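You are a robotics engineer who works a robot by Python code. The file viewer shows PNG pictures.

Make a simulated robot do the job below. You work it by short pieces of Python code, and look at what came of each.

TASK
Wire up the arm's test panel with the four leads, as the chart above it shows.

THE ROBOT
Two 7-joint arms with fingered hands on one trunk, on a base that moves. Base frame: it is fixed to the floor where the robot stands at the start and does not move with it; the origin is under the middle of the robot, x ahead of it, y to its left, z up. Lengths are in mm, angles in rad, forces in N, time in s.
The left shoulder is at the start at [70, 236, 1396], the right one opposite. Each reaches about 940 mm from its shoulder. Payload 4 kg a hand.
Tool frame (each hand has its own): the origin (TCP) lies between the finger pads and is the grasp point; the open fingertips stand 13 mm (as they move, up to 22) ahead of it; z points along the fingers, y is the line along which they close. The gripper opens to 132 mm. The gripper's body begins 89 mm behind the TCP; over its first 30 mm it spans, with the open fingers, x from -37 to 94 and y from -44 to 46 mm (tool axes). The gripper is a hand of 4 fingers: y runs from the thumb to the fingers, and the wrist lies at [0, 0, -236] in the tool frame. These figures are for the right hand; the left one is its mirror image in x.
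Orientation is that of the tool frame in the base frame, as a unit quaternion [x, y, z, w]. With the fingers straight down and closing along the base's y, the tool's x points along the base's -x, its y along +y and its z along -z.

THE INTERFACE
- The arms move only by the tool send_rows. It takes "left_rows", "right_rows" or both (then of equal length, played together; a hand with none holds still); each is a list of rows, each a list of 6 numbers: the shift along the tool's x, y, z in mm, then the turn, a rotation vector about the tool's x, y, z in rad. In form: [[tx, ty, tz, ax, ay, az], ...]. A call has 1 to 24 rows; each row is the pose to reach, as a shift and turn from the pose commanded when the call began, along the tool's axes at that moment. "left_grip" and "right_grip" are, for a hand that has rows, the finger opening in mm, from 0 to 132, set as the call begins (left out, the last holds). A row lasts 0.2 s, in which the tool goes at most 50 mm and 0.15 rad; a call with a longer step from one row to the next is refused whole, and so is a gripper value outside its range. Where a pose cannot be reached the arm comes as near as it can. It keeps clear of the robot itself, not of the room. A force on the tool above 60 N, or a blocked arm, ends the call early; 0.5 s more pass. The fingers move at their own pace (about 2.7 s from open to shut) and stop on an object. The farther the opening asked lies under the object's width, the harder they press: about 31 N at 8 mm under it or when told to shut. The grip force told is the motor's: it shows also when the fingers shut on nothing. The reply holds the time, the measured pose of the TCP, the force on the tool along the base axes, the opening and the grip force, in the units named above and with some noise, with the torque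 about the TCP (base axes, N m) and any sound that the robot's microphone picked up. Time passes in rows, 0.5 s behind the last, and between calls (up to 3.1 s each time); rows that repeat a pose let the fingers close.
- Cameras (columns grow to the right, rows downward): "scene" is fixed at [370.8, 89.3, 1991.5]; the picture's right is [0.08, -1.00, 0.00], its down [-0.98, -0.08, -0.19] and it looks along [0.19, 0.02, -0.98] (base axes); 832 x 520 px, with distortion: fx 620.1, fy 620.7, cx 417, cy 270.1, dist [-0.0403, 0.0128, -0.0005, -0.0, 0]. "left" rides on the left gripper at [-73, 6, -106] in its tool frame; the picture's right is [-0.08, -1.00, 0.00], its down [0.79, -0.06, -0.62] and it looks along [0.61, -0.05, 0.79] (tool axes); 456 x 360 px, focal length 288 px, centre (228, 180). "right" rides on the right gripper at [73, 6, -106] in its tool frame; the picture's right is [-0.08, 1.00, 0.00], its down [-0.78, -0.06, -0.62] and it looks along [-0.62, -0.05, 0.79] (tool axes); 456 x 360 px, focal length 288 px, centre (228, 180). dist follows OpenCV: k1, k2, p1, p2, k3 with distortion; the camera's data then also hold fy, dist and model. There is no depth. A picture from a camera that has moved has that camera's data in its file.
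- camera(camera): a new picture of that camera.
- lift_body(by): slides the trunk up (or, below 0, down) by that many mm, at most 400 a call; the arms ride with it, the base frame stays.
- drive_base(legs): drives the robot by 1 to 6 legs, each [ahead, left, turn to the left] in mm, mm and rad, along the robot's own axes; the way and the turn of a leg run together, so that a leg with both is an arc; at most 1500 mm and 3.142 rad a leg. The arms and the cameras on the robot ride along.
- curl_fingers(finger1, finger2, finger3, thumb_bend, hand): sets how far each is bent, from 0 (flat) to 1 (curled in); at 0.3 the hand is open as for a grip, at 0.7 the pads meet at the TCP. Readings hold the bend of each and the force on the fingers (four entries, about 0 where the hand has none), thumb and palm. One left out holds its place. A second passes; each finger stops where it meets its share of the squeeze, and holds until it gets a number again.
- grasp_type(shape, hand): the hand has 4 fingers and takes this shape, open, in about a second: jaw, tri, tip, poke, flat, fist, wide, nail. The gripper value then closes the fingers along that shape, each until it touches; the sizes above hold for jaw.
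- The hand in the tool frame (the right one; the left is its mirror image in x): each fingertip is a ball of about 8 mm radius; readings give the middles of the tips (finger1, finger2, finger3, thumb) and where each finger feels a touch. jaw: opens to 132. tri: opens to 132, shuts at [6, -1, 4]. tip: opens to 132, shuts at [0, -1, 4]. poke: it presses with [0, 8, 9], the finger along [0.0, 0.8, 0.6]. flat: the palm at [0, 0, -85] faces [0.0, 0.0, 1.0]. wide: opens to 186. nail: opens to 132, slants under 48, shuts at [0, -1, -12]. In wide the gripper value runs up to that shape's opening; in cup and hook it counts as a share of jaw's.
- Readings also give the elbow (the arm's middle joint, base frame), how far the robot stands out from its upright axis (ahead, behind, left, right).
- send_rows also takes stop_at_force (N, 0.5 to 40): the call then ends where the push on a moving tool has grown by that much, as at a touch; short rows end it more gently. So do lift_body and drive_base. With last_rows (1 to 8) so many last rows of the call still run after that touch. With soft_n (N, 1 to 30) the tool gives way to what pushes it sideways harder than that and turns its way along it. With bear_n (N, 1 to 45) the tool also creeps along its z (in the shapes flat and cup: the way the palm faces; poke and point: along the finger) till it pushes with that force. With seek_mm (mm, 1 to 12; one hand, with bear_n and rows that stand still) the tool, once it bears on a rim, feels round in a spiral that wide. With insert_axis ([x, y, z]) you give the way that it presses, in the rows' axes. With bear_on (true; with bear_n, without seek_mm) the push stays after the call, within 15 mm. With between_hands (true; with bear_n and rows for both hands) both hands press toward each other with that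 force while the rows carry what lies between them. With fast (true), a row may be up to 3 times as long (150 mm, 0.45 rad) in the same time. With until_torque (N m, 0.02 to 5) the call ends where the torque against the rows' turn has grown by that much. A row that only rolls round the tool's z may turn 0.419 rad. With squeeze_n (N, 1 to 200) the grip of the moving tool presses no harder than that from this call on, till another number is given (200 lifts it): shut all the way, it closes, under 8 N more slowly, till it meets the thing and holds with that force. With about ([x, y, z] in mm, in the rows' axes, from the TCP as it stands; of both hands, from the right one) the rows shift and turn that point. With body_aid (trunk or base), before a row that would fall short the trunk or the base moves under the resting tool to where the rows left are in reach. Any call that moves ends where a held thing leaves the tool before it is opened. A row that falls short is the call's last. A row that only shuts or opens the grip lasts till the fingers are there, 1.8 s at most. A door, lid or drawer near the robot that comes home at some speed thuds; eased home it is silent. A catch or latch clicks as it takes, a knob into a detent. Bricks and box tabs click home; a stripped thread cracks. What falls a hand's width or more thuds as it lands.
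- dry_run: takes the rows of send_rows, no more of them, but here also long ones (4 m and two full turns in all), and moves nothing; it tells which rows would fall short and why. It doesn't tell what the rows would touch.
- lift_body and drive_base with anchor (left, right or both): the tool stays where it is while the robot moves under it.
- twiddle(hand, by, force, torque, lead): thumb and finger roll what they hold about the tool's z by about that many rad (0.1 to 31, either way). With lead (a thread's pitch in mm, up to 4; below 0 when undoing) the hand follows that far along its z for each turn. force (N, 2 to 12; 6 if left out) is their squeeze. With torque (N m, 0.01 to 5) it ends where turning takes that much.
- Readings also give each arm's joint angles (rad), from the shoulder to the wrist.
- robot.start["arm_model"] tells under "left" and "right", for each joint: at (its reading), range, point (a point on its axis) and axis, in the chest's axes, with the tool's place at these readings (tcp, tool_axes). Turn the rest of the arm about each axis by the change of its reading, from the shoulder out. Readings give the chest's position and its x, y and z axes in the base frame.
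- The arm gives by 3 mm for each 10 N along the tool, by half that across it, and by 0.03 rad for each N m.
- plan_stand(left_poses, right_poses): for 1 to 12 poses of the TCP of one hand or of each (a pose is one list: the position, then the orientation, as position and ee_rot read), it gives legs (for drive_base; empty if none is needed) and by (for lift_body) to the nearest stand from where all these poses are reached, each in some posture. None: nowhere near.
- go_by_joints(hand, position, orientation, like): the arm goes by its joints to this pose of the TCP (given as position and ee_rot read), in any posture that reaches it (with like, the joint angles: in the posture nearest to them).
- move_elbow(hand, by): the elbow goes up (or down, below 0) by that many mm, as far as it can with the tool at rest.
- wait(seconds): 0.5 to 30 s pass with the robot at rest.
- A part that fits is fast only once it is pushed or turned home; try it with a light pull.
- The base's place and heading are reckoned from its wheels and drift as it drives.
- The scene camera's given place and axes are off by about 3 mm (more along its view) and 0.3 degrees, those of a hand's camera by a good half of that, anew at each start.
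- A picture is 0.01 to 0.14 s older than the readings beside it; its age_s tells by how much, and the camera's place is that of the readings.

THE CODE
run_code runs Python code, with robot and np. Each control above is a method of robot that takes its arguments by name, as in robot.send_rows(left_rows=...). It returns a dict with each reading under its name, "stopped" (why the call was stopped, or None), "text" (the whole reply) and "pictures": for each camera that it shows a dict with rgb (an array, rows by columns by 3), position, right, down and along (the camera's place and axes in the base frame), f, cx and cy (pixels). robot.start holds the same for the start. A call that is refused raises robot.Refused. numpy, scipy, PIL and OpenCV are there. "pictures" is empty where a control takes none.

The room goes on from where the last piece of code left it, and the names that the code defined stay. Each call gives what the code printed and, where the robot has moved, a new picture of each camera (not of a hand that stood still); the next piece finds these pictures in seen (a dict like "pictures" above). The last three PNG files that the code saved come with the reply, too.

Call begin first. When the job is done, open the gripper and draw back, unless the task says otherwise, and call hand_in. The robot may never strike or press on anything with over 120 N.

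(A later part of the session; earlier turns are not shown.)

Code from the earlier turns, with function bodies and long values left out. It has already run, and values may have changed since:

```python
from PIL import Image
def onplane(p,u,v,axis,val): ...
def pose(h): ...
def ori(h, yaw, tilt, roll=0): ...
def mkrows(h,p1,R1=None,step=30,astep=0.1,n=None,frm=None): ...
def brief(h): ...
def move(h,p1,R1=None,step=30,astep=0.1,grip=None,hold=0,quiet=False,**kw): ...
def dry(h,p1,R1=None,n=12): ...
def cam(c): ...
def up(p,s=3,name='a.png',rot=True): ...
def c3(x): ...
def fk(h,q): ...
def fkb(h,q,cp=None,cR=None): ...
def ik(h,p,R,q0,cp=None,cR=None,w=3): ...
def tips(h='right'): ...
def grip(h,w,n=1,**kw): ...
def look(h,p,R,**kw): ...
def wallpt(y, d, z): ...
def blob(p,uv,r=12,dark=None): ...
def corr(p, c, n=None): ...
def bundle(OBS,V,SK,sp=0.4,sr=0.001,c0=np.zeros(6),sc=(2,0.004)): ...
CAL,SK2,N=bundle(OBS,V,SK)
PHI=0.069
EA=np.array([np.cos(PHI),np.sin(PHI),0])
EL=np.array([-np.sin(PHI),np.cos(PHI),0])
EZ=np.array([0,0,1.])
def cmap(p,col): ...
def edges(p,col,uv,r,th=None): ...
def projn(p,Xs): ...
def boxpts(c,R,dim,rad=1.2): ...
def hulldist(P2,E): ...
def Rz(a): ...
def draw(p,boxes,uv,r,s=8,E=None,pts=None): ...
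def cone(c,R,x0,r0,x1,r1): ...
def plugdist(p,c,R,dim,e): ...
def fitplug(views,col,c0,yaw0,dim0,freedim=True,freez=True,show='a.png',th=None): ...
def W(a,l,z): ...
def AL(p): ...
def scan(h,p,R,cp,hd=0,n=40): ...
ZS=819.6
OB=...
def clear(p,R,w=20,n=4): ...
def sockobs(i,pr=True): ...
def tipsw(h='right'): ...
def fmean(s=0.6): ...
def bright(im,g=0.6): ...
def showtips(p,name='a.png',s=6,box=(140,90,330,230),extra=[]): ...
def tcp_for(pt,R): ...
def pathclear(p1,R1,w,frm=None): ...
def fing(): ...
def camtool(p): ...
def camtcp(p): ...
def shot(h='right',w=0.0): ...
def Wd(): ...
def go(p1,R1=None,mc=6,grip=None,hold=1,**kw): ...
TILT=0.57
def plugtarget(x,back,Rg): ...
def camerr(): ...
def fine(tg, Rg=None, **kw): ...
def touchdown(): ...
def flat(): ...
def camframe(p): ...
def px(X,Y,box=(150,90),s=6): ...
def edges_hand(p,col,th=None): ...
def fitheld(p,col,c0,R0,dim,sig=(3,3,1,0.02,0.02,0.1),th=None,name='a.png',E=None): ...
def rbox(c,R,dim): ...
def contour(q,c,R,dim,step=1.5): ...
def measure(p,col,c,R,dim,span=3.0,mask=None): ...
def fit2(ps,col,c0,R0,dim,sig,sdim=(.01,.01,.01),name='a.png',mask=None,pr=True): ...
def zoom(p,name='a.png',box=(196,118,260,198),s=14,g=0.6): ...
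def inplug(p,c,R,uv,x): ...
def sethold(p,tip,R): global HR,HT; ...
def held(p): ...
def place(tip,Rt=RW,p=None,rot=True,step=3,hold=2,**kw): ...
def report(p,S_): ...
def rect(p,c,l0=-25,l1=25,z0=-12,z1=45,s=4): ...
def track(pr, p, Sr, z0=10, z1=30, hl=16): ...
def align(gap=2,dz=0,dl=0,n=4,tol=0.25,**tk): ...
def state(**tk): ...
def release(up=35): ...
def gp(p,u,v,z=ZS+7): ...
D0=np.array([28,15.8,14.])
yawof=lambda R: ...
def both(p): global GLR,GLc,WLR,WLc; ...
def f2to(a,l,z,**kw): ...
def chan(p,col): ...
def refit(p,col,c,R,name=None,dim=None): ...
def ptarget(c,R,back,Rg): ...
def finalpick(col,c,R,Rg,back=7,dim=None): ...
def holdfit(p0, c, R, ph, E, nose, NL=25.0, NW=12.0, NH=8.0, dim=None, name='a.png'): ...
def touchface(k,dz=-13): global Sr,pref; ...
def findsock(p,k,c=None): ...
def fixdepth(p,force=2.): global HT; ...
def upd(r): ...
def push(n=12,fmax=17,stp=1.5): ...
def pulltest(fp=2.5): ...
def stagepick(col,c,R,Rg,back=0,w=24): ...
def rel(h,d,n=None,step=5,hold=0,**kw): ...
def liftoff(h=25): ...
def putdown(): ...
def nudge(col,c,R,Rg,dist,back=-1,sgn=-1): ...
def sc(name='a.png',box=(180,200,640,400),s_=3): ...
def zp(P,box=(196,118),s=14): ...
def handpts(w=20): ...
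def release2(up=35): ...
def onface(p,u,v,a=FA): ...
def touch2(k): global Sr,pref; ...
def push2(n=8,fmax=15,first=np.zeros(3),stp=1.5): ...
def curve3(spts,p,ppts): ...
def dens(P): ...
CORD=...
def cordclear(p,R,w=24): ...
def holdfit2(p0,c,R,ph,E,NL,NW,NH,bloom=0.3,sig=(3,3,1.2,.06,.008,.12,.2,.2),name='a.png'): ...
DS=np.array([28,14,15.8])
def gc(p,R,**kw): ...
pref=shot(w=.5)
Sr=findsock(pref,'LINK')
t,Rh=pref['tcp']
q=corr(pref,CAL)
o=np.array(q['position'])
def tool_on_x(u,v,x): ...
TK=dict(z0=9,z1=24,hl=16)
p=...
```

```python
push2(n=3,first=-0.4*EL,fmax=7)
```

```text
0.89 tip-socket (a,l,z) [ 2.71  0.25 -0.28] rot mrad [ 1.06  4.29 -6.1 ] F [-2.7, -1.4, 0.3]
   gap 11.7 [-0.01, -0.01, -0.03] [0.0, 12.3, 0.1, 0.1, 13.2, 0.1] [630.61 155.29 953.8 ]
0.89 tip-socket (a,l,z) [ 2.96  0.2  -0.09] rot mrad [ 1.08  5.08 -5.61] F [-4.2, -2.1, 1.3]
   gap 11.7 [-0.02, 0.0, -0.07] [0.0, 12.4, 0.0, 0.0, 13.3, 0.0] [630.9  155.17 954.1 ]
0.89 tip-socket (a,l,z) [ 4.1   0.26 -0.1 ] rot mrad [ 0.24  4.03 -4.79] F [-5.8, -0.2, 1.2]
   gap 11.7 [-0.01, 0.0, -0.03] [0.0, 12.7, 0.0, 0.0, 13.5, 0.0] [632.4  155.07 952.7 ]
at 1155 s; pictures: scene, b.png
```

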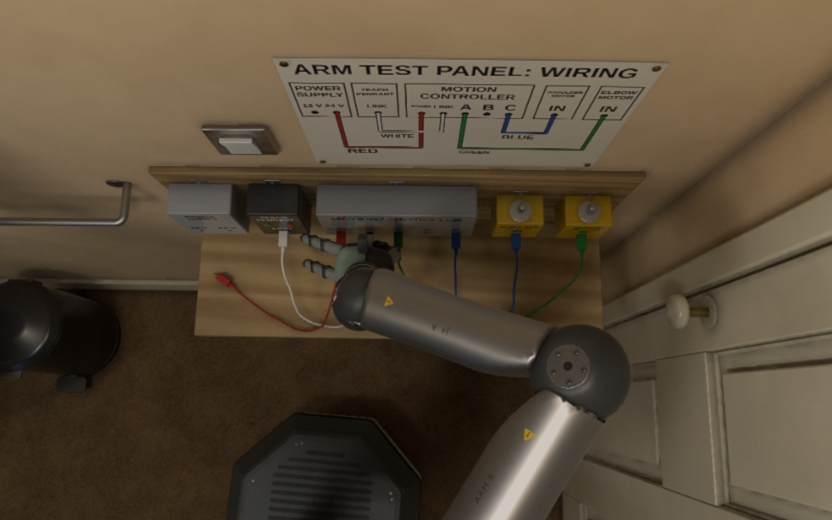

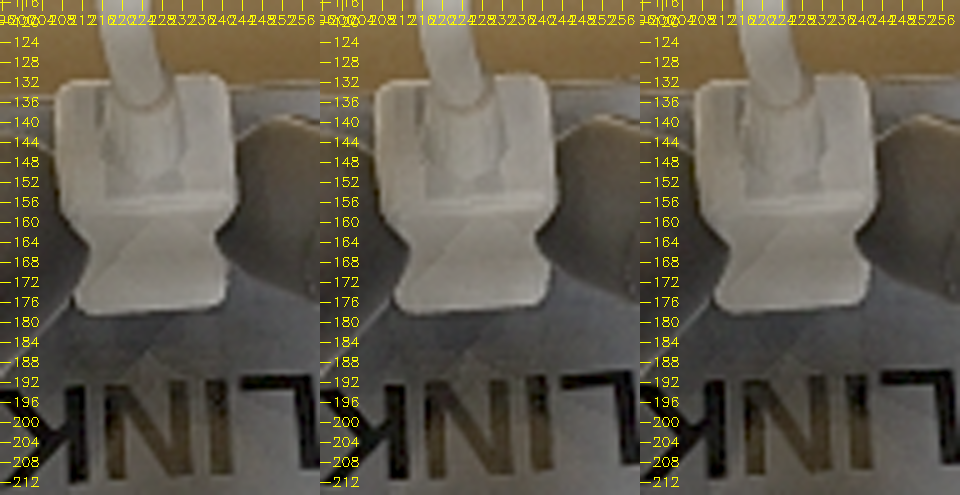

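```python
push2(n=7,first=-0.4*EL,fmax=14)
```

```text
0.88 tip-socket (a,l,z) [ 4.    0.33 -0.43] rot mrad [ 0.57  5.25 -2.27] F [-8.5, -1.6, 1.3]
   gap 11.7 [-0.02, -0.02, -0.05] [0.0, 13.0, 0.0, 0.0, 13.9, 0.0] [632.  155.1 952.6]
0.89 tip-socket (a,l,z) [ 4.73  0.37 -0.19] rot mrad [ 1.46  6.9  -2.81] F [-9.2, -1.4, 0.9]
   gap 11.7 [0.02, 0.04, -0.06] [0.0, 13.2, 0.1, 0.0, 14.1, 0.0] [633.89 154.96 951.7 ]
0.89 tip-socket (a,l,z) [5.91 0.32 0.21] rot mrad [-0.38  7.58 -3.27] F [-11.3, -2.5, 1.5]
   gap 11.7 [0.01, 0.02, -0.02] [0.1, 13.3, 0.1, 0.0, 14.4, 0.0] [636.1  155.01 952.5 ]
  >> heard: snap
0.87 tip-socket (a,l,z) [ 9.2   0.43 -0.45] rot mrad [ 1.14  6.35 -4.29] F [-7.7, -1.2, 1.8]
   gap 11.7 [0.0, 0.03, -0.02] [0.1, 13.2, 0.0, 0.0, 14.0, 0.1] [636.76 155.87 952.6 ]
0.86 tip-socket (a,l,z) [ 9.43  0.09 -0.12] rot mrad [ 0.52  5.46 -3.14] F [-8.9, -0.3, 1.5]
   gap 11.7 [0.02, -0.02, -0.01] [0.0, 13.3, 0.0, 0.0, 13.5, 0.0] [639.43 155.28 952.8 ]
0.86 tip-socket (a,l,z) [ 9.66  0.18 -0.04] rot mrad [ 0.13  6.8  -2.82] F [-10.9, -1.2, 0.8]
   gap 11.7 [0.0, 0.03, -0.02] [0.0, 13.4, 0.0, 0.0, 13.8, 0.0] [639.63 155.37 952.9 ]
at 1162 s; pictures: scene, right, b.png
```

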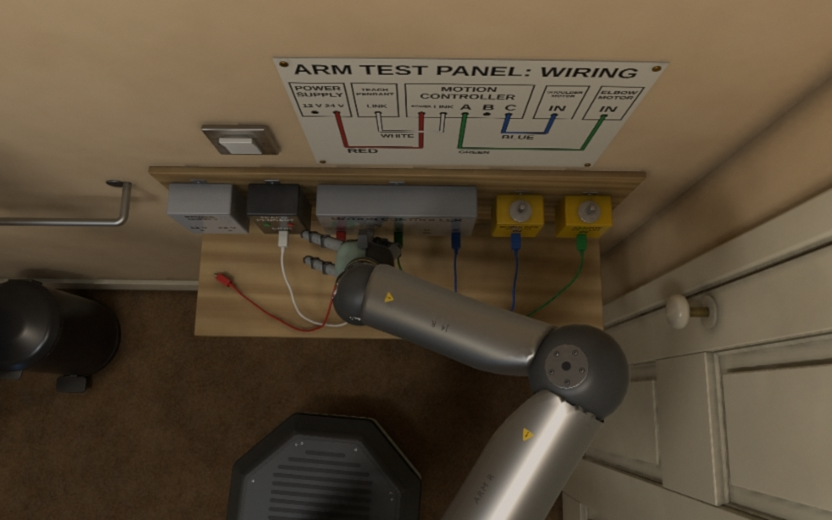

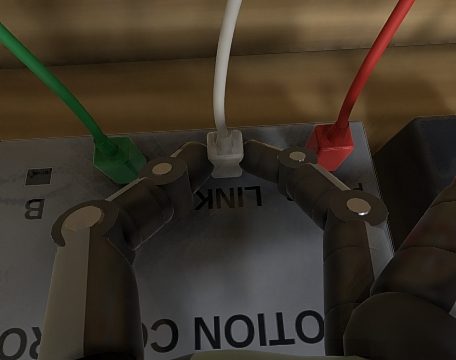

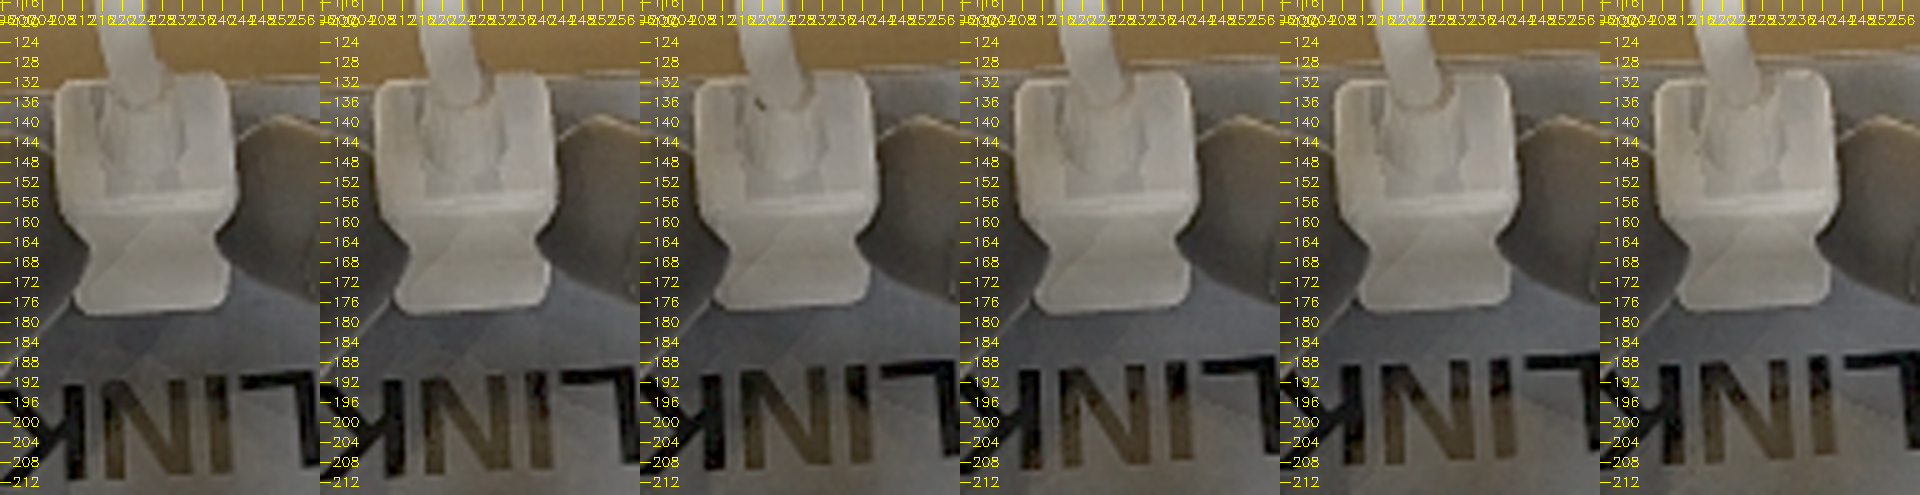

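```python
pulltest()
upd(robot.curl_fingers(finger2=0.625,thumb_bend=0.625,hand='right'));fmean(0.8);fing();print(Wd())
assert Wd()>19
Rh=pose('right')[1];rel('right',-Rh[:,2]*35,step=5,hold=1,stop_at_force=4);fing()
OB['p_LINK']=([622,144,938],[661,164,953])
p=shot(w=.5);up(p,2,'b.png',False)
go(W(585,155,1030),ori('right',PHI+0.05,TILT),step=12)
upd(robot.grasp_type(shape='tip',hand='right'));grip('right',26,2);grip('right',26,2)
s=sc(box=(120,200,580,400))
```

```text
0.86 tip-socket (a,l,z) [9.67 0.03 0.02] rot mrad [ 0.64  6.28 -2.05] F [-9.1, 0.6, 0.4]
0.85 tip-socket (a,l,z) [9.44 0.11 0.11] rot mrad [ 0.79  5.3  -3.39] F [-7.4, -0.2, -0.2]
0.87 tip-socket (a,l,z) [ 9.72  0.14 -0.34] rot mrad [ 0.    3.37 -4.16] F [-2.6, -0.7, 1.0]
0.88 tip-socket (a,l,z) [ 9.51  0.11 -0.18] rot mrad [ 0.49  1.68 -4.25] F [-1.5, -0.5, -0.6]
0.88 tip-socket (a,l,z) [10.52  0.09 -0.45] rot mrad [ 1.98 -0.5  -6.19] F [3.1, 1.2, -1.6]
[ 0.9  0.5 -0.1]
w 114.9 gf 0.0 ff [0.1, 0.0, 0.0, 0.0, 0.0, 0.0] touch None tips [0.3, 22.0, 5.0] [0.0, -24.3, 4.0] F [-0.3, -0.1, -0.7] p [638.43 155.35 953.1 ]
29.299999999999997
w 114.9 gf 0.1 ff [0.0, 0.1, 0.0, 0.0, 0.0, 0.0] touch None tips [0.3, 22.0, 5.0] [0.0, -24.3, 4.0] F [-0.5, -0.2, 0.0] p [619.67 153.74 982.4 ]
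at [ 583.96  153.3  1029.3 ] err [-1.04 -1.7  -0.7 ] aerr 0.007 F [ 0.  -0.8 -0.6] gf 0.0 clr (21.8, 'f2', 'p_LINK') J [ 2.   0.6 -2.1  2.2 -1.1 -0.4  1.4]
at 1179 s; pictures: scene, right, b.png, a.png
```

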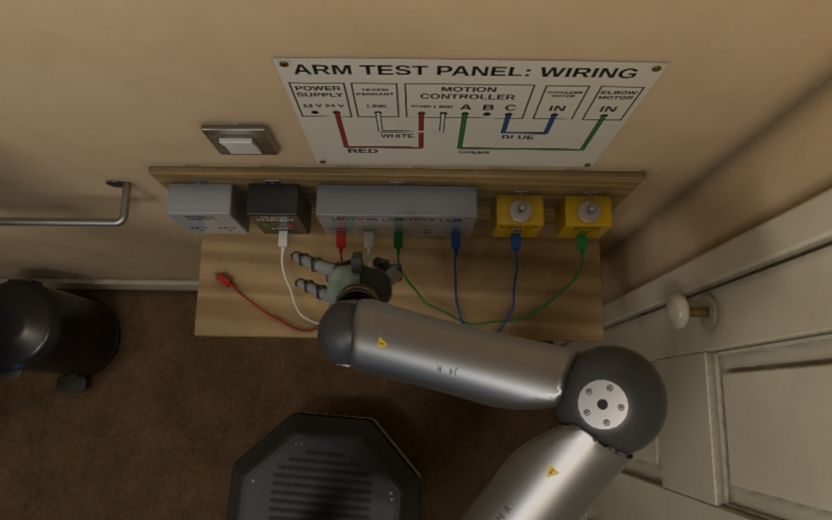

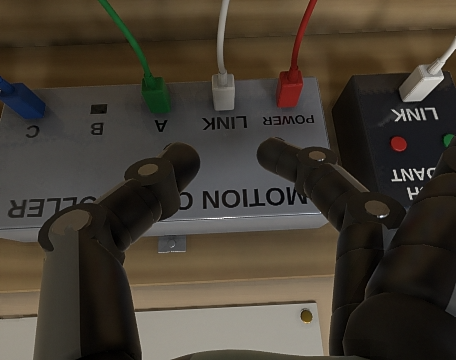

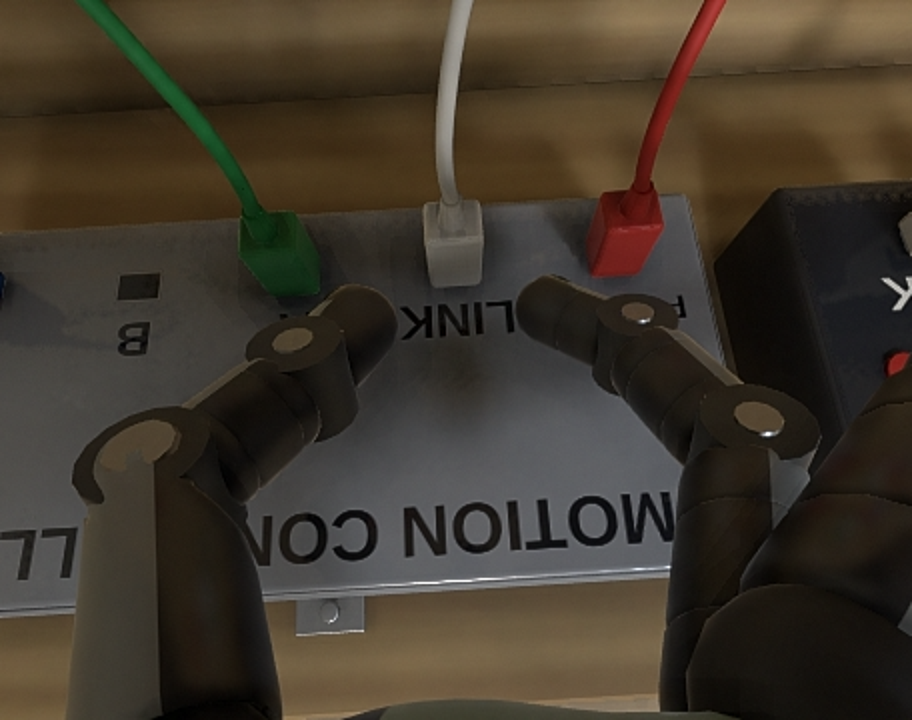

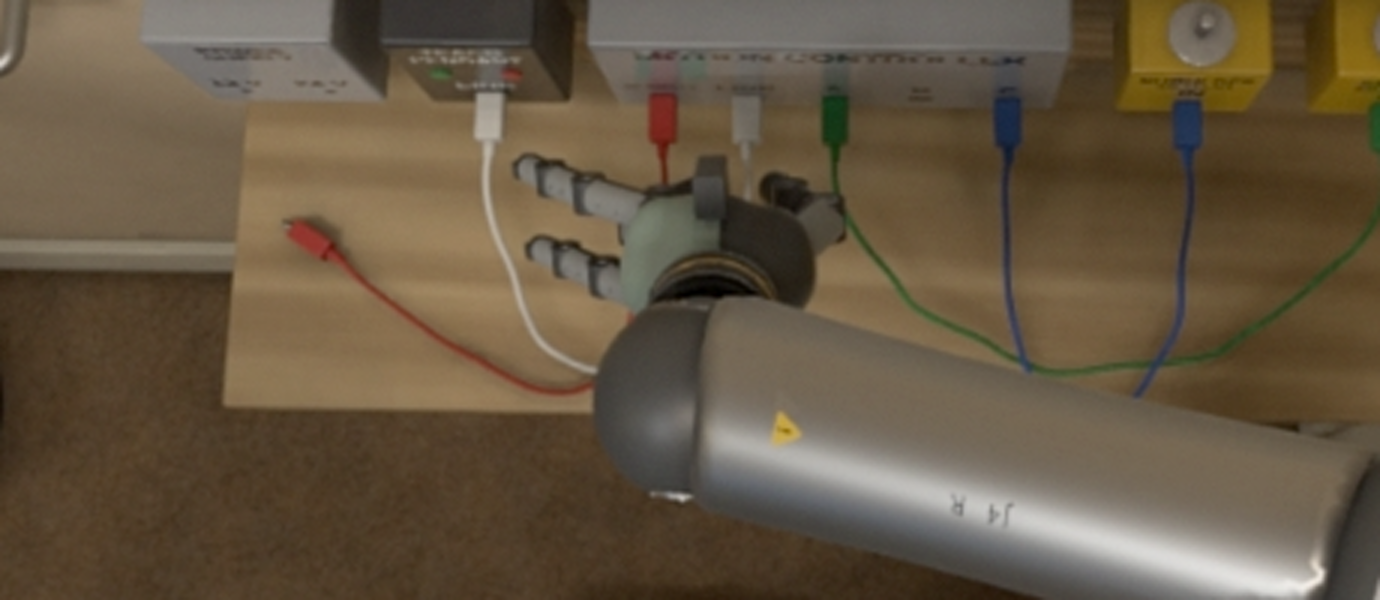

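```python
CORD['white']=dens([(633,304,945),(612,304,941),(590,303,928),(560,297,900),(535,288,865),(520,265,840)])
c,R=W(595,442,827),Rz(PHI+1.03);Rg=ori('right',PHI+1.05,TILT)
gc(W(545,340,1030),ori('right',PHI+0.6,TILT),step=25)
gc(W(560,445,950),Rg,step=15)
gc(W(580,440,885),Rg,step=12)
gc(ptarget(c,R,7,Rg)+[0,0,22],Rg,step=8,hold=2,grip=23)
p=shot(w=.6);up(p,2,'b.png',False);c,R=refit(p,'red',c,R,'a.png');c,R=refit(p,'red',c,R,'a.png');print(cordclear(ptarget(c,R,7,Rg),Rg))
```

```text
cords {'red': (84, 'f2'), 'green': (85, 'th'), 'white': (89, 'th')}
at [ 547.18  340.58 1031.5 ] err [2.18 0.58 1.5 ] aerr 0.007 F [0.  0.8 0.6] gf 0.2 clr (63.1, 'sp', 'pend') J [ 2.   0.3 -2.   2.2 -0.9 -0.4  1.1]
cords {'red': (142, 'thk'), 'green': (212, 'thk2'), 'white': (77, 'thk')}
at [560.17 444.34 949.  ] err [ 0.17 -0.66 -1.  ] aerr 0.005 F [-0.2 -0.8  0.7] gf 0.0 clr (52.2, 'thk2', 'ps') J [ 1.7  0.1 -2.1  1.8 -0.6 -0.2  0.5]
cords {'red': (92, 'cam'), 'green': (220, 'wr2'), 'white': (46, 'cam')}
at [579.35 440.5  884.1 ] err [-0.65  0.5  -0.9 ] aerr 0.005 F [-0.6 -0.4 -0.4] gf 0.2 clr (32.2, 'thk2', 'ps') J [ 1.6  0.1 -2.1  1.7 -0.5 -0.2  0.4]
cords {'red': (66, 'cam'), 'green': (199, 'wr2'), 'white': (26, 'cam')}
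at [590.84 434.2  857.1 ] err [ 1.32 -0.14 -0.5 ] aerr 0.006 F [-0.7  1.2 -0.5] gf 0.1 clr (30.6, 'thk2', 'ps') J [ 1.6  0.1 -2.2  1.6 -0.4 -0.2  0.3]
red [595.6  444.82 826.9 ] yaw 1.057
red [595.61 444.84 826.89] yaw 1.057
{'red': (48, 'cam'), 'green': (193, 'wr2'), 'white': (23, 'body')}
at 1188 s; pictures: scene, right, b.png, a.png
```

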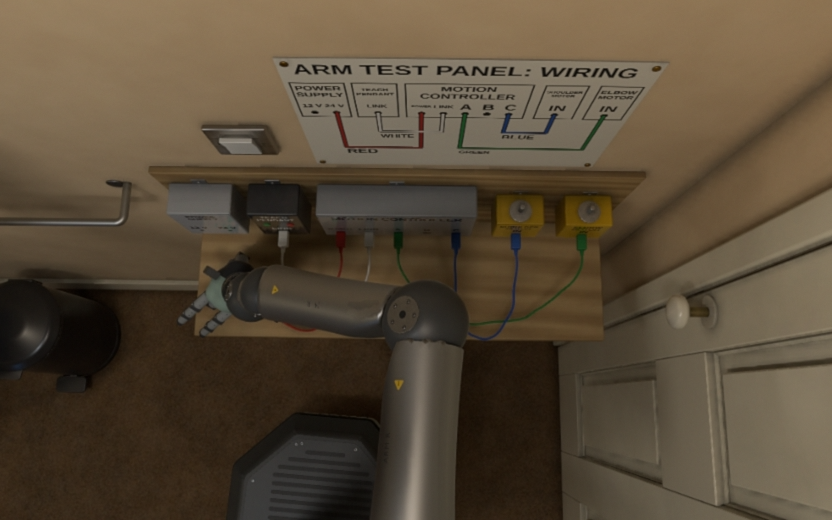

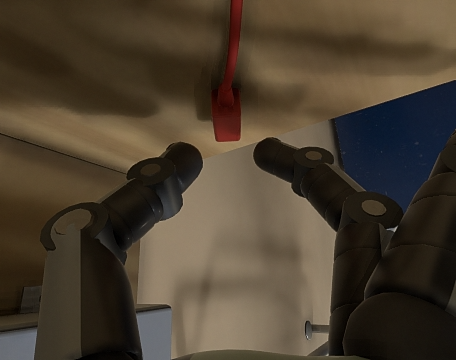

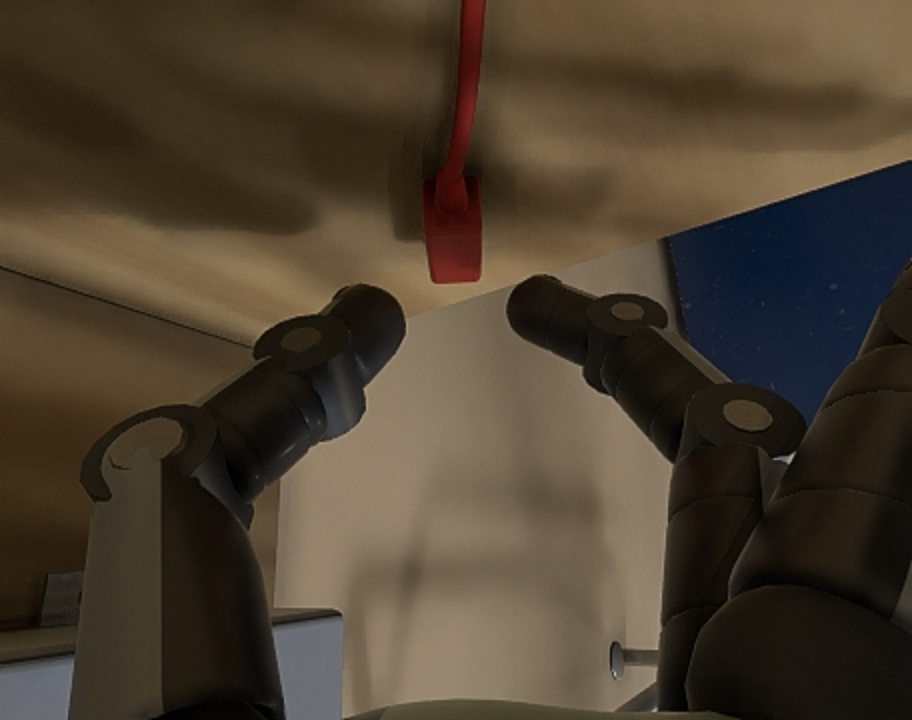

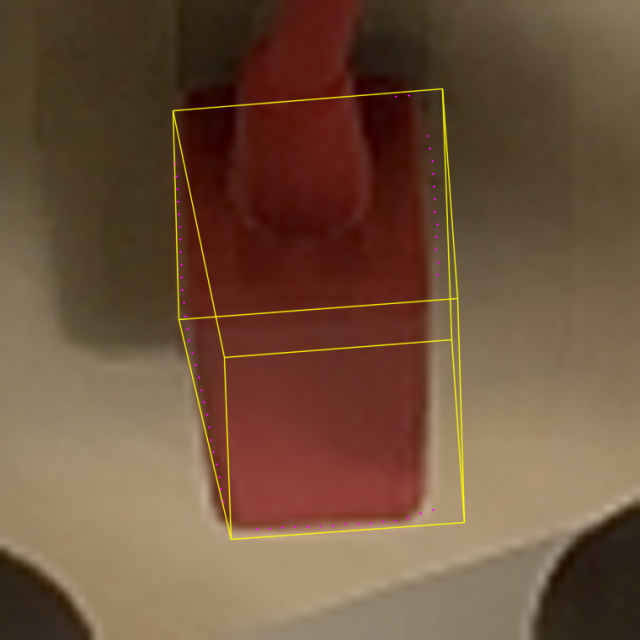

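```python
def refit(p,col,c,R,name=None,dim=None):
    d=D0 if dim is None else dim;c=np.r_[c[:2],ZS+d[2]/2+0.3]
    c,R,_=fit2([p],col,c,R,d,(4,4,.1,1e-4,1e-4,.2),name=name,pr=False);print(col,AL(c),'yaw',round(yawof(R),3));return c,R
c,R=refit(p,'red',gp(p,226,115,ZS+8),Rz(PHI+1.0),'c.png',DS);c,R=refit(p,'red',c,R,'c.png',DS)
Rg=ori('right',PHI+yawof(R)+0.05,TILT)
fine(ptarget(c,R,7,Rg)+[0,0,15],Rg)
p=shot(w=.5);c,R=refit(p,'red',c,R,'c.png',DS);Rg=ori('right',PHI+yawof(R)+0.05,TILT)
c,R,p0,pg,ph=finalpick('red',c,R,Rg,back=7,dim=DS)
ims=[zoom(q,None,box=(170,90,300,200),s=5) for q in (p0,pg,ph)]
Image.fromarray(np.hstack(ims)).save('b.png')
```

```text
red [594.78 441.39 827.78] yaw 1.015
red [594.78 441.4  827.78] yaw 1.015
red [595.88 444.31 827.8 ] yaw 1.013
red [595.   442.71 827.76] yaw 1.009
err [ 0.02 -1.48  1.62]
  >> stopped in row 15 (right hand): the force on the tool changed by as much as was asked; the commanded pose now lies on the row's line, as far along as the tool got
w 21.3 gf 0.1 ff [0.0, 0.1, 0.1, 0.0, 1.7, 0.0] touch [None, None, None, [5.3, -24.3, 14.6]] tips [0.2, 20.5, 6.8] [-0.5, -21.2, 4.2] F [-0.8, -1.5, 2.4] p [589.04 432.72 835.6 ]
red [594.92 443.48 827.76] yaw 1.02
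w 9.5 gf 27.7 ff [1.9, 18.7, 0.0, 0.1, 18.7, 0.1] touch [[26.9, 92.2, 2.7], [-0.4, 6.8, 3.9], None, [0.3, -7.6, 2.5]] tips [0.1, 11.9, 4.7] [-0.5, -12.9, 2.0] F [-0.7, -0.8, 2.7] p [588.03 434.19 836.  ]
w 9.5 gf 14.8 ff [0.0, 13.1, 0.0, 0.0, 13.2, 0.0] touch [None, [0.3, 6.8, 5.5], None, [0.1, -6.9, 4.0]] tips [0.1, 11.9, 4.7] [-0.2, -13.9, 3.6] F [0.6, 1.0, 0.4] p [589.25 432.9  849.8 ]
[23.5, 104.4, -12.6] [-23.3, 102.3, -12.7]
w 105.9 gf 13.1 ff [0.1, 13.2, 0.1, 0.0, 13.1, 0.1] touch [None, [0.0, 7.1, 5.3], None, [-0.1, -7.2, 4.0]] tips [0.1, 11.9, 4.7] [-0.2, -13.9, 3.6] F [0.8, -0.1, -0.7] p [589.35 432.9  849.8 ]
at 1202 s; pictures: scene, right, c.png, a.png, b.png
```

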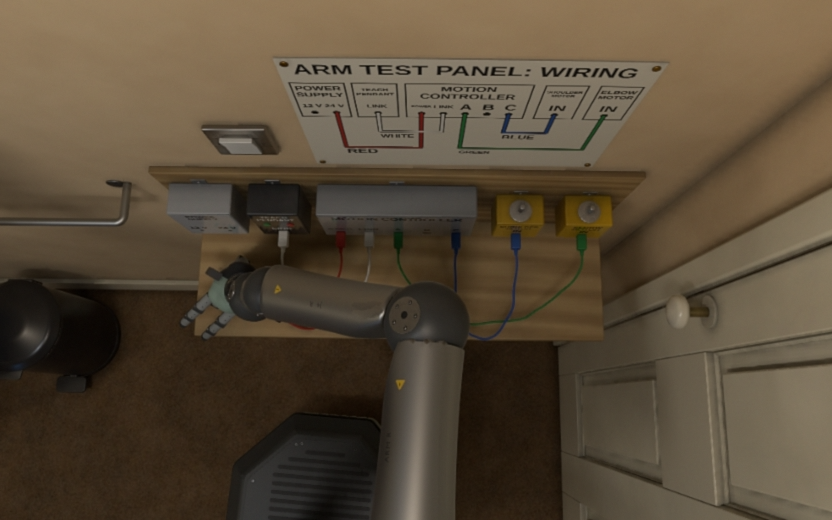

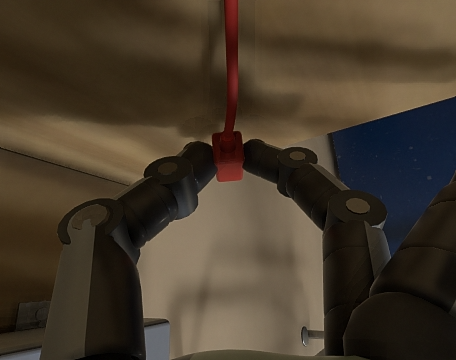

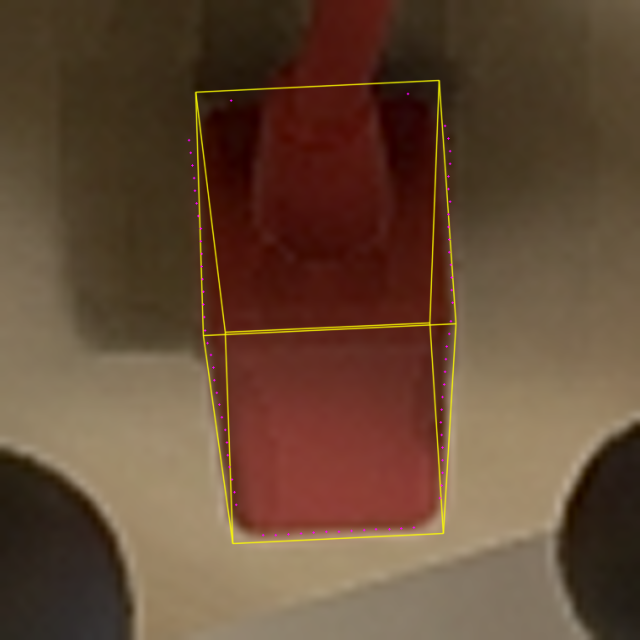

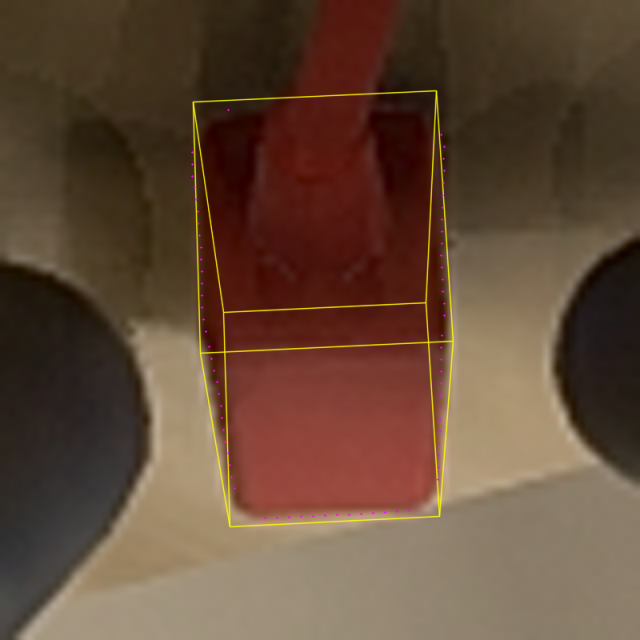

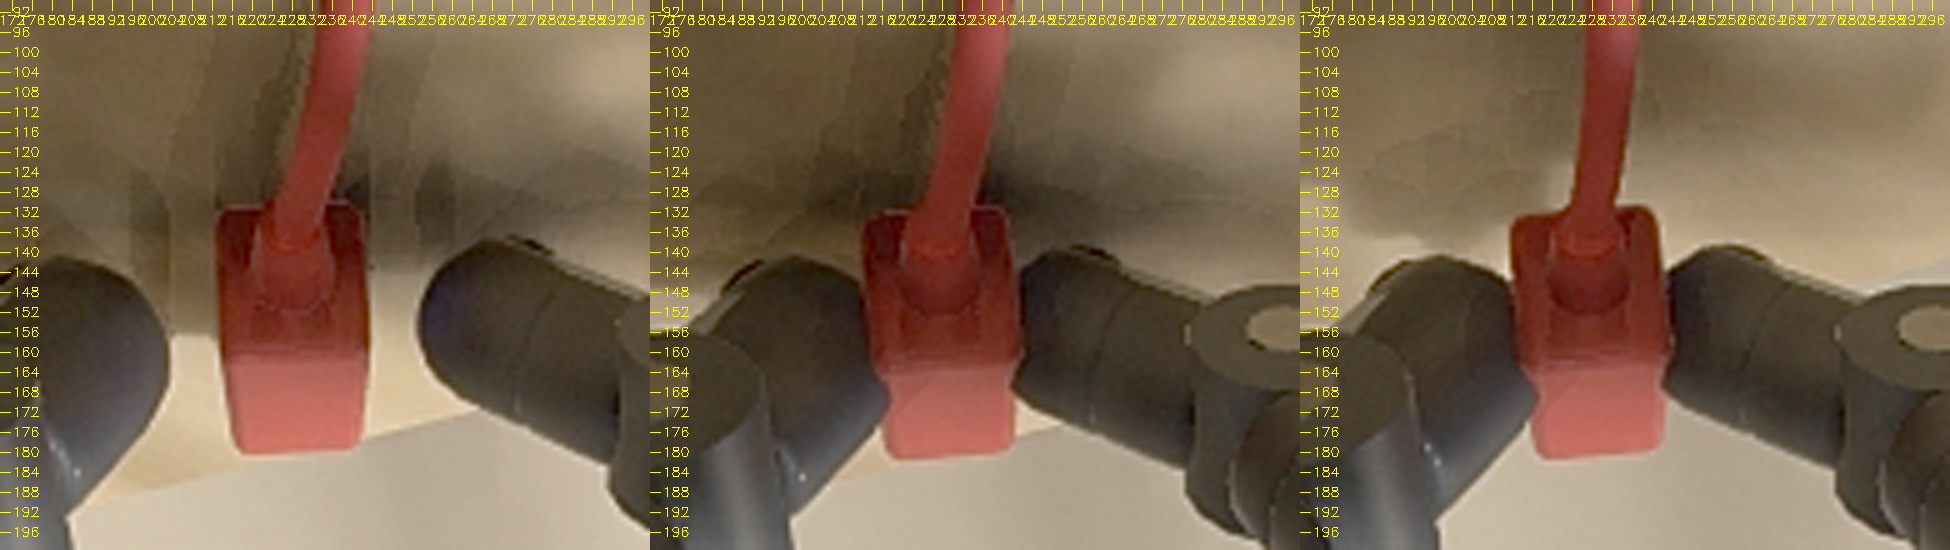

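```python
gc(W(575,440,900),ori('right',PHI+0.85,TILT),step=10)
gc(W(578,410,940),ori('right',PHI+0.3,TILT),step=10)
gc(W(600,399,938),ori('right',PHI+0.045,TILT),step=8,hold=2);fing()
ph=shot(w=.6);zoom(ph,'b.png');up(ph,2,'a.png',False)
```

```text
cords {'red': (58, 'cam'), 'green': (193, 'wr2'), 'white': (21, 'cam')}
at [574.92 441.71 899.9 ] err [-0.08  1.71 -0.1 ] aerr 0.008 F [-0.7 -0.2 -0.6] gf 13.2 clr (28.7, 'spk', 'shelf') J [ 1.6  0.1 -2.1  1.7 -0.6 -0.4  0.6]
cords {'red': (113, 'cam'), 'green': (240, 'thk2'), 'white': (53, 'thk2')}
at [576.6  409.42 940.  ] err [-1.4  -0.58  0.  ] aerr 0.007 F [-0.2 -0.7  0.2] gf 13.4 clr (47.2, 'thk2', 'ps') J [ 1.6 -0.  -1.9  1.8 -1.1 -0.6  1.4]
cords {'red': (132, 'thk2'), 'green': (231, 'thk2'), 'white': (45, 'thk2')}
at [601.03 398.91 938.5 ] err [ 1.03 -0.09  0.5 ] aerr 0.01 F [-0.4 -0.3 -0.2] gf 12.9 clr (15.4, 'sp', 'rail') J [ 1.6 -0.1 -1.9  1.6 -1.3 -0.5  1.6]
w 105.9 gf 12.9 ff [0.0, 13.1, 0.1, 0.0, 13.1, 0.0] touch [None, [-0.4, 6.5, 5.5], None, [-0.2, -7.5, 3.6]] tips [0.1, 11.9, 4.7] [-0.2, -13.9, 3.6] F [-0.4, -0.3, -0.2] p [601.03 398.91 938.5 ]
at 1207 s; pictures: scene, right, b.png, a.png
```

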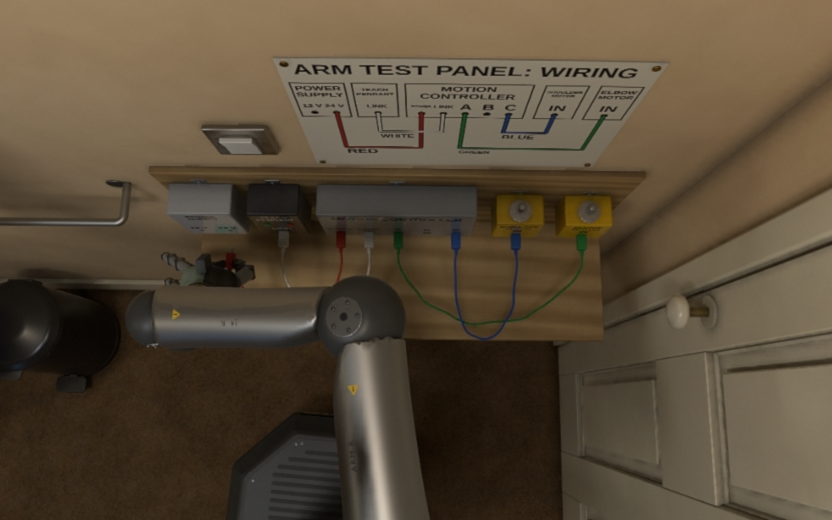

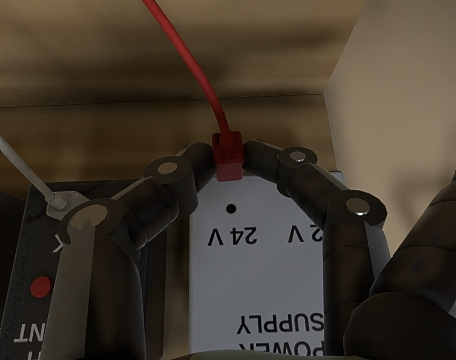

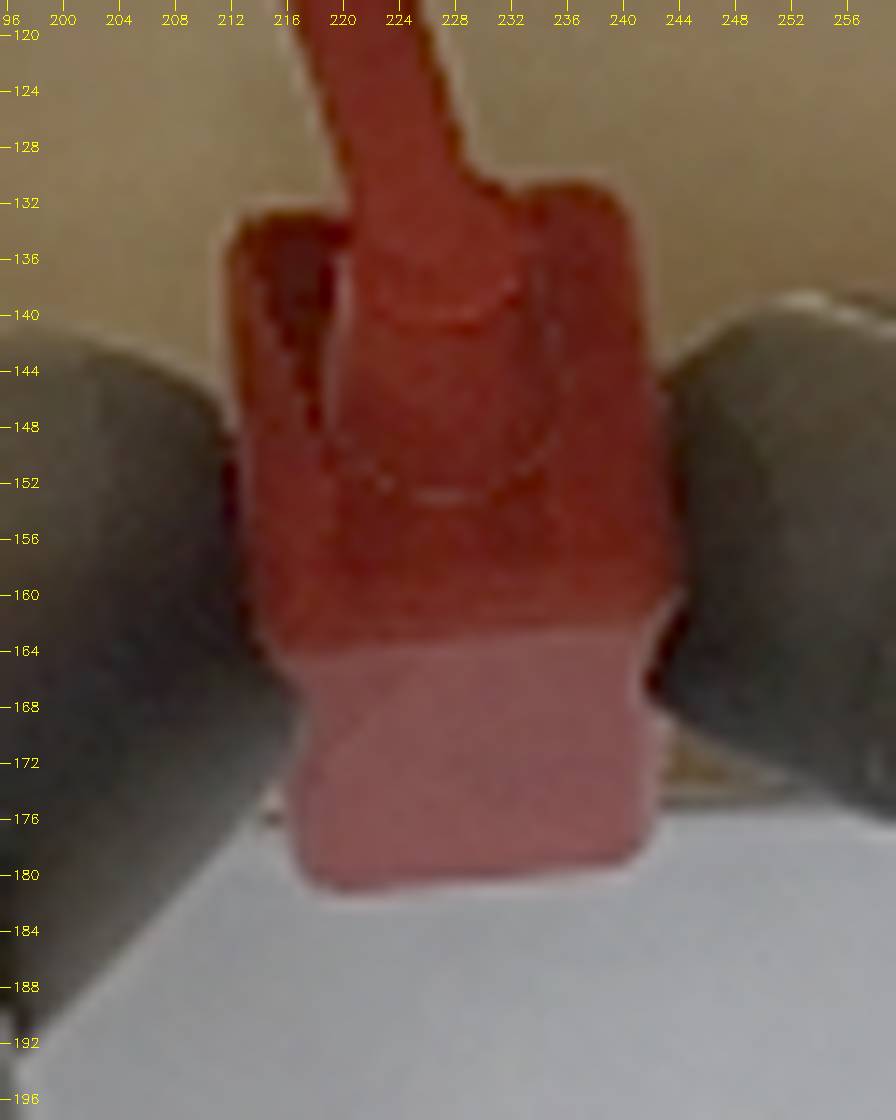

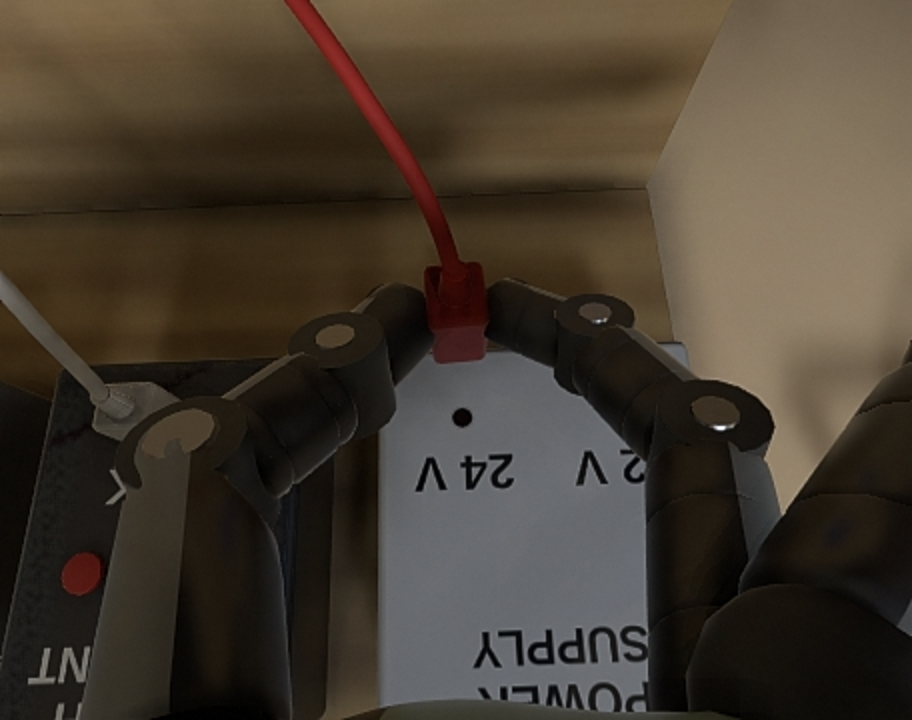

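```python
E=zp([(222,280),(229,360),(238,440),(634,230),(645,300),(655,370),(270,210),(320,209),(550,182),(590,180),(340,896),(460,887),(590,872),(289,830),(661,790)])
Dk=D0;D0=DS.astype(float)
try:holdfit2(p0,c,R,ph,E,23.6,5.7,5.7,bloom=0.0,sig=(2,3,1.2,.06,.01,.12,.3,.3))
finally:D0=Dk
p=shot();Sx=findsock(p,'24V');report(p,Sx)
place(Sx-10*EA-11*EZ,p=p,step=4)
p=shot(w=.6);Sx=findsock(p,'24V');report(p,Sx)
place(Sx-5*EA-11*EZ,p=p)
pref=shot(w=.6);Sr=findsock(pref,'24V');report(pref,Sr);zoom(pref,'c.png',box=(190,120,270,230),s=8)
rel('right',[0,0,Sr[2]-held(pref)[0][2]],step=3,hold=1)
TK=dict(z0=9,z1=24,hl=16)
p,S_=align(gap=3,dz=-0.2,tol=0.35,n=5,**TK);zoom(p,'b.png',box=(190,120,270,230),s=8);fing()
```

```text
shift [-0.09 -0.27  0.27] rot [-57.5   -0.77  -0.93] dim [28.   14.04 15.83] res [ 0.   0.1 -0.2 -0.4  0.   0.2  0.3 -0.7  0.3  0.1 -0.4  0.4  0.   0.2  0.1]
tip in tool [-25.57  -1.51  25.43] plug rot in world [-64.68   3.52  -1.16]
24V [661.   399.43 946.55] size 6.5 6.5 area 31.59375
tip-socket (a,l,z) [-24.69  -0.34 -14.55] rot mrad [-64.68   3.52  -1.16] F [0.2, 0.3, -0.7]
24V [661.   399.07 945.4 ] size 6.625 6.5 area 32.296875
tip-socket (a,l,z) [ -9.55   0.3  -10.96] rot mrad [ 4.59 -0.3   2.79] F [-0.3, 0.3, 0.6]
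24V [661.   399.17 945.6 ] size 6.75 6.5 area 32.6875
tip-socket (a,l,z) [ -5.15   0.58 -10.84] rot mrad [ 2.1   2.1  -3.56] F [-0.5, 0.0, 0.2]
0.94 tip-socket (a,l,z) [-4.79  0.71  0.44] rot mrad [ 1.8   2.26 -5.36] F [0.2, 0.1, -0.4]
0.93 tip-socket (a,l,z) [-4.25 -0.42  0.15] rot mrad [ 3.02  3.28 -5.14] F [-0.3, 0.1, -0.6]
0.92 tip-socket (a,l,z) [-2.74 -0.45  0.08] rot mrad [ 3.23  1.88 -4.13] F [0.8, -0.6, 0.1]
0.95 tip-socket (a,l,z) [-2.42  0.57 -1.06] rot mrad [ 2.3   3.46 -3.04] F [0.5, 0.3, -0.1]
0.94 tip-socket (a,l,z) [-3.16 -0.57 -0.01] rot mrad [ 1.72  4.51 -4.27] F [0.2, -0.1, -0.4]
0.94 tip-socket (a,l,z) [-3.14  0.47 -0.03] rot mrad [ 1.26  1.75 -4.47] F [-0.5, 0.0, -0.3]
w 105.9 gf 13.2 ff [0.0, 13.1, 0.0, 0.0, 13.1, 0.1] touch [None, [-0.3, 7.5, 5.2], None, [-0.4, -6.8, 4.2]] tips [0.1, 11.9, 4.7] [-0.2, -13.9, 3.6] F [-0.5, 0.0, -0.3] p [622.51 399.33 953.1 ]
at 1218 s; pictures: scene, right, c.png, b.png
```

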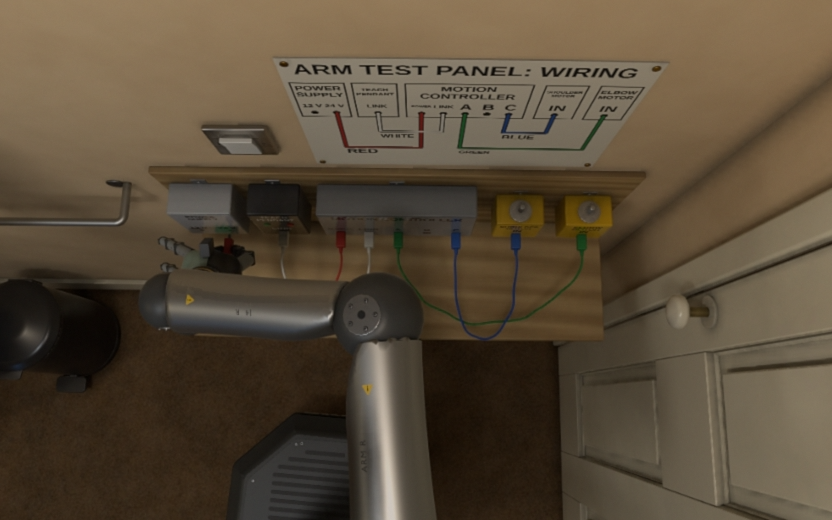

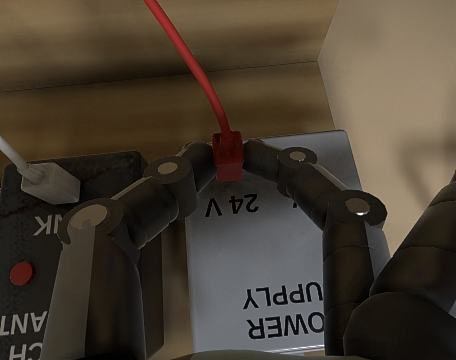

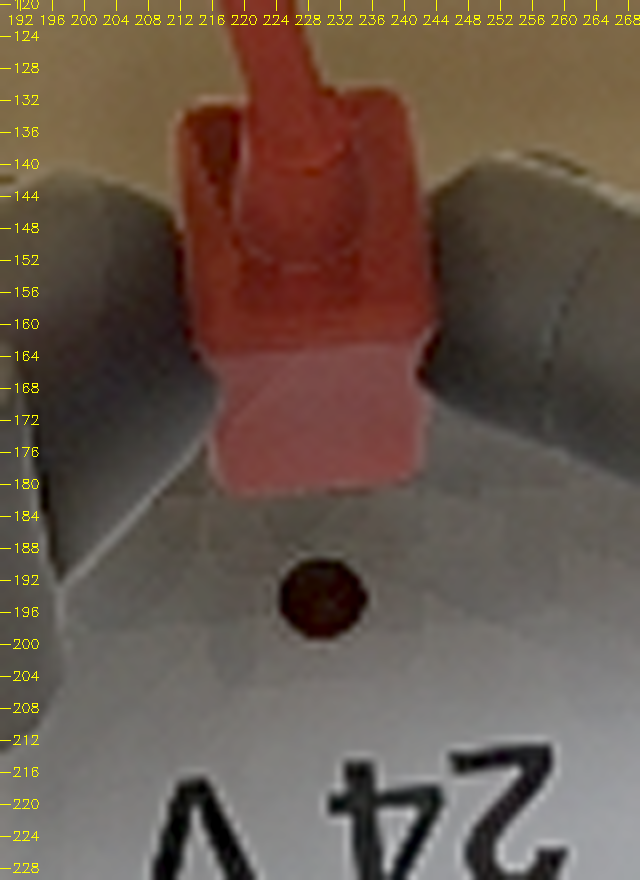

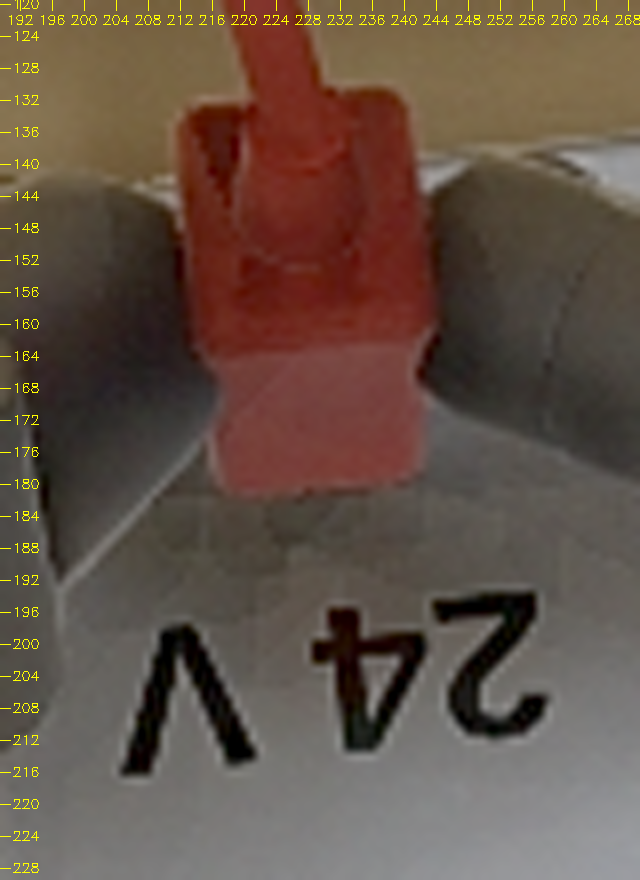

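```python
push2(n=6,first=-0.3*EL,fmax=5)
```

```text
0.92 tip-socket (a,l,z) [-1.59  0.46 -0.17] rot mrad [ 2.53  2.24 -4.4 ] F [0.5, 0.0, 0.3]
   gap 8.8 [-0.07, 0.01, 0.0] [0.0, 13.0, 0.0, 0.0, 13.1, 0.1] [623.65 399.75 953.4 ]
0.91 tip-socket (a,l,z) [ 1.5   0.41 -0.33] rot mrad [ 2.03  2.2  -4.26] F [0.2, -0.7, 0.6]
   gap 8.8 [0.0, 0.02, 0.02] [0.0, 13.1, 0.0, 0.0, 13.1, 0.0] [626.87 398.53 953.2 ]
0.89 tip-socket (a,l,z) [ 3.03  0.43 -0.49] rot mrad [ 3.86  2.1  -4.16] F [0.7, -0.7, -0.3]
   gap 8.8 [0.01, -0.01, 0.0] [0.0, 13.1, 0.1, 0.0, 13.0, 0.0] [626.85 398.33 953.3 ]
0.9 tip-socket (a,l,z) [ 2.67  0.25 -0.16] rot mrad [ 2.69  3.48 -3.2 ] F [-0.7, -0.1, -0.4]
   gap 8.8 [0.0, 0.0, -0.03] [0.0, 13.1, 0.0, 0.0, 13.2, 0.0] [628.88 398.59 953.5 ]
0.88 tip-socket (a,l,z) [ 4.82  0.24 -0.53] rot mrad [ 2.53  3.3  -4.12] F [-1.4, -0.2, -0.7]
   gap 8.8 [-0.02, 0.0, -0.01] [0.0, 13.1, 0.0, 0.0, 13.4, 0.0] [629.74 398.03 952.7 ]
0.88 tip-socket (a,l,z) [ 5.38  0.15 -0.12] rot mrad [ 1.2   3.6  -4.35] F [-2.7, 0.3, 0.3]
   gap 8.8 [-0.01, 0.02, 0.03] [0.0, 13.4, 0.0, 0.0, 13.5, 0.0] [630.67 398.47 953.6 ]
at 1226 s; pictures: scene, right, b.png
```

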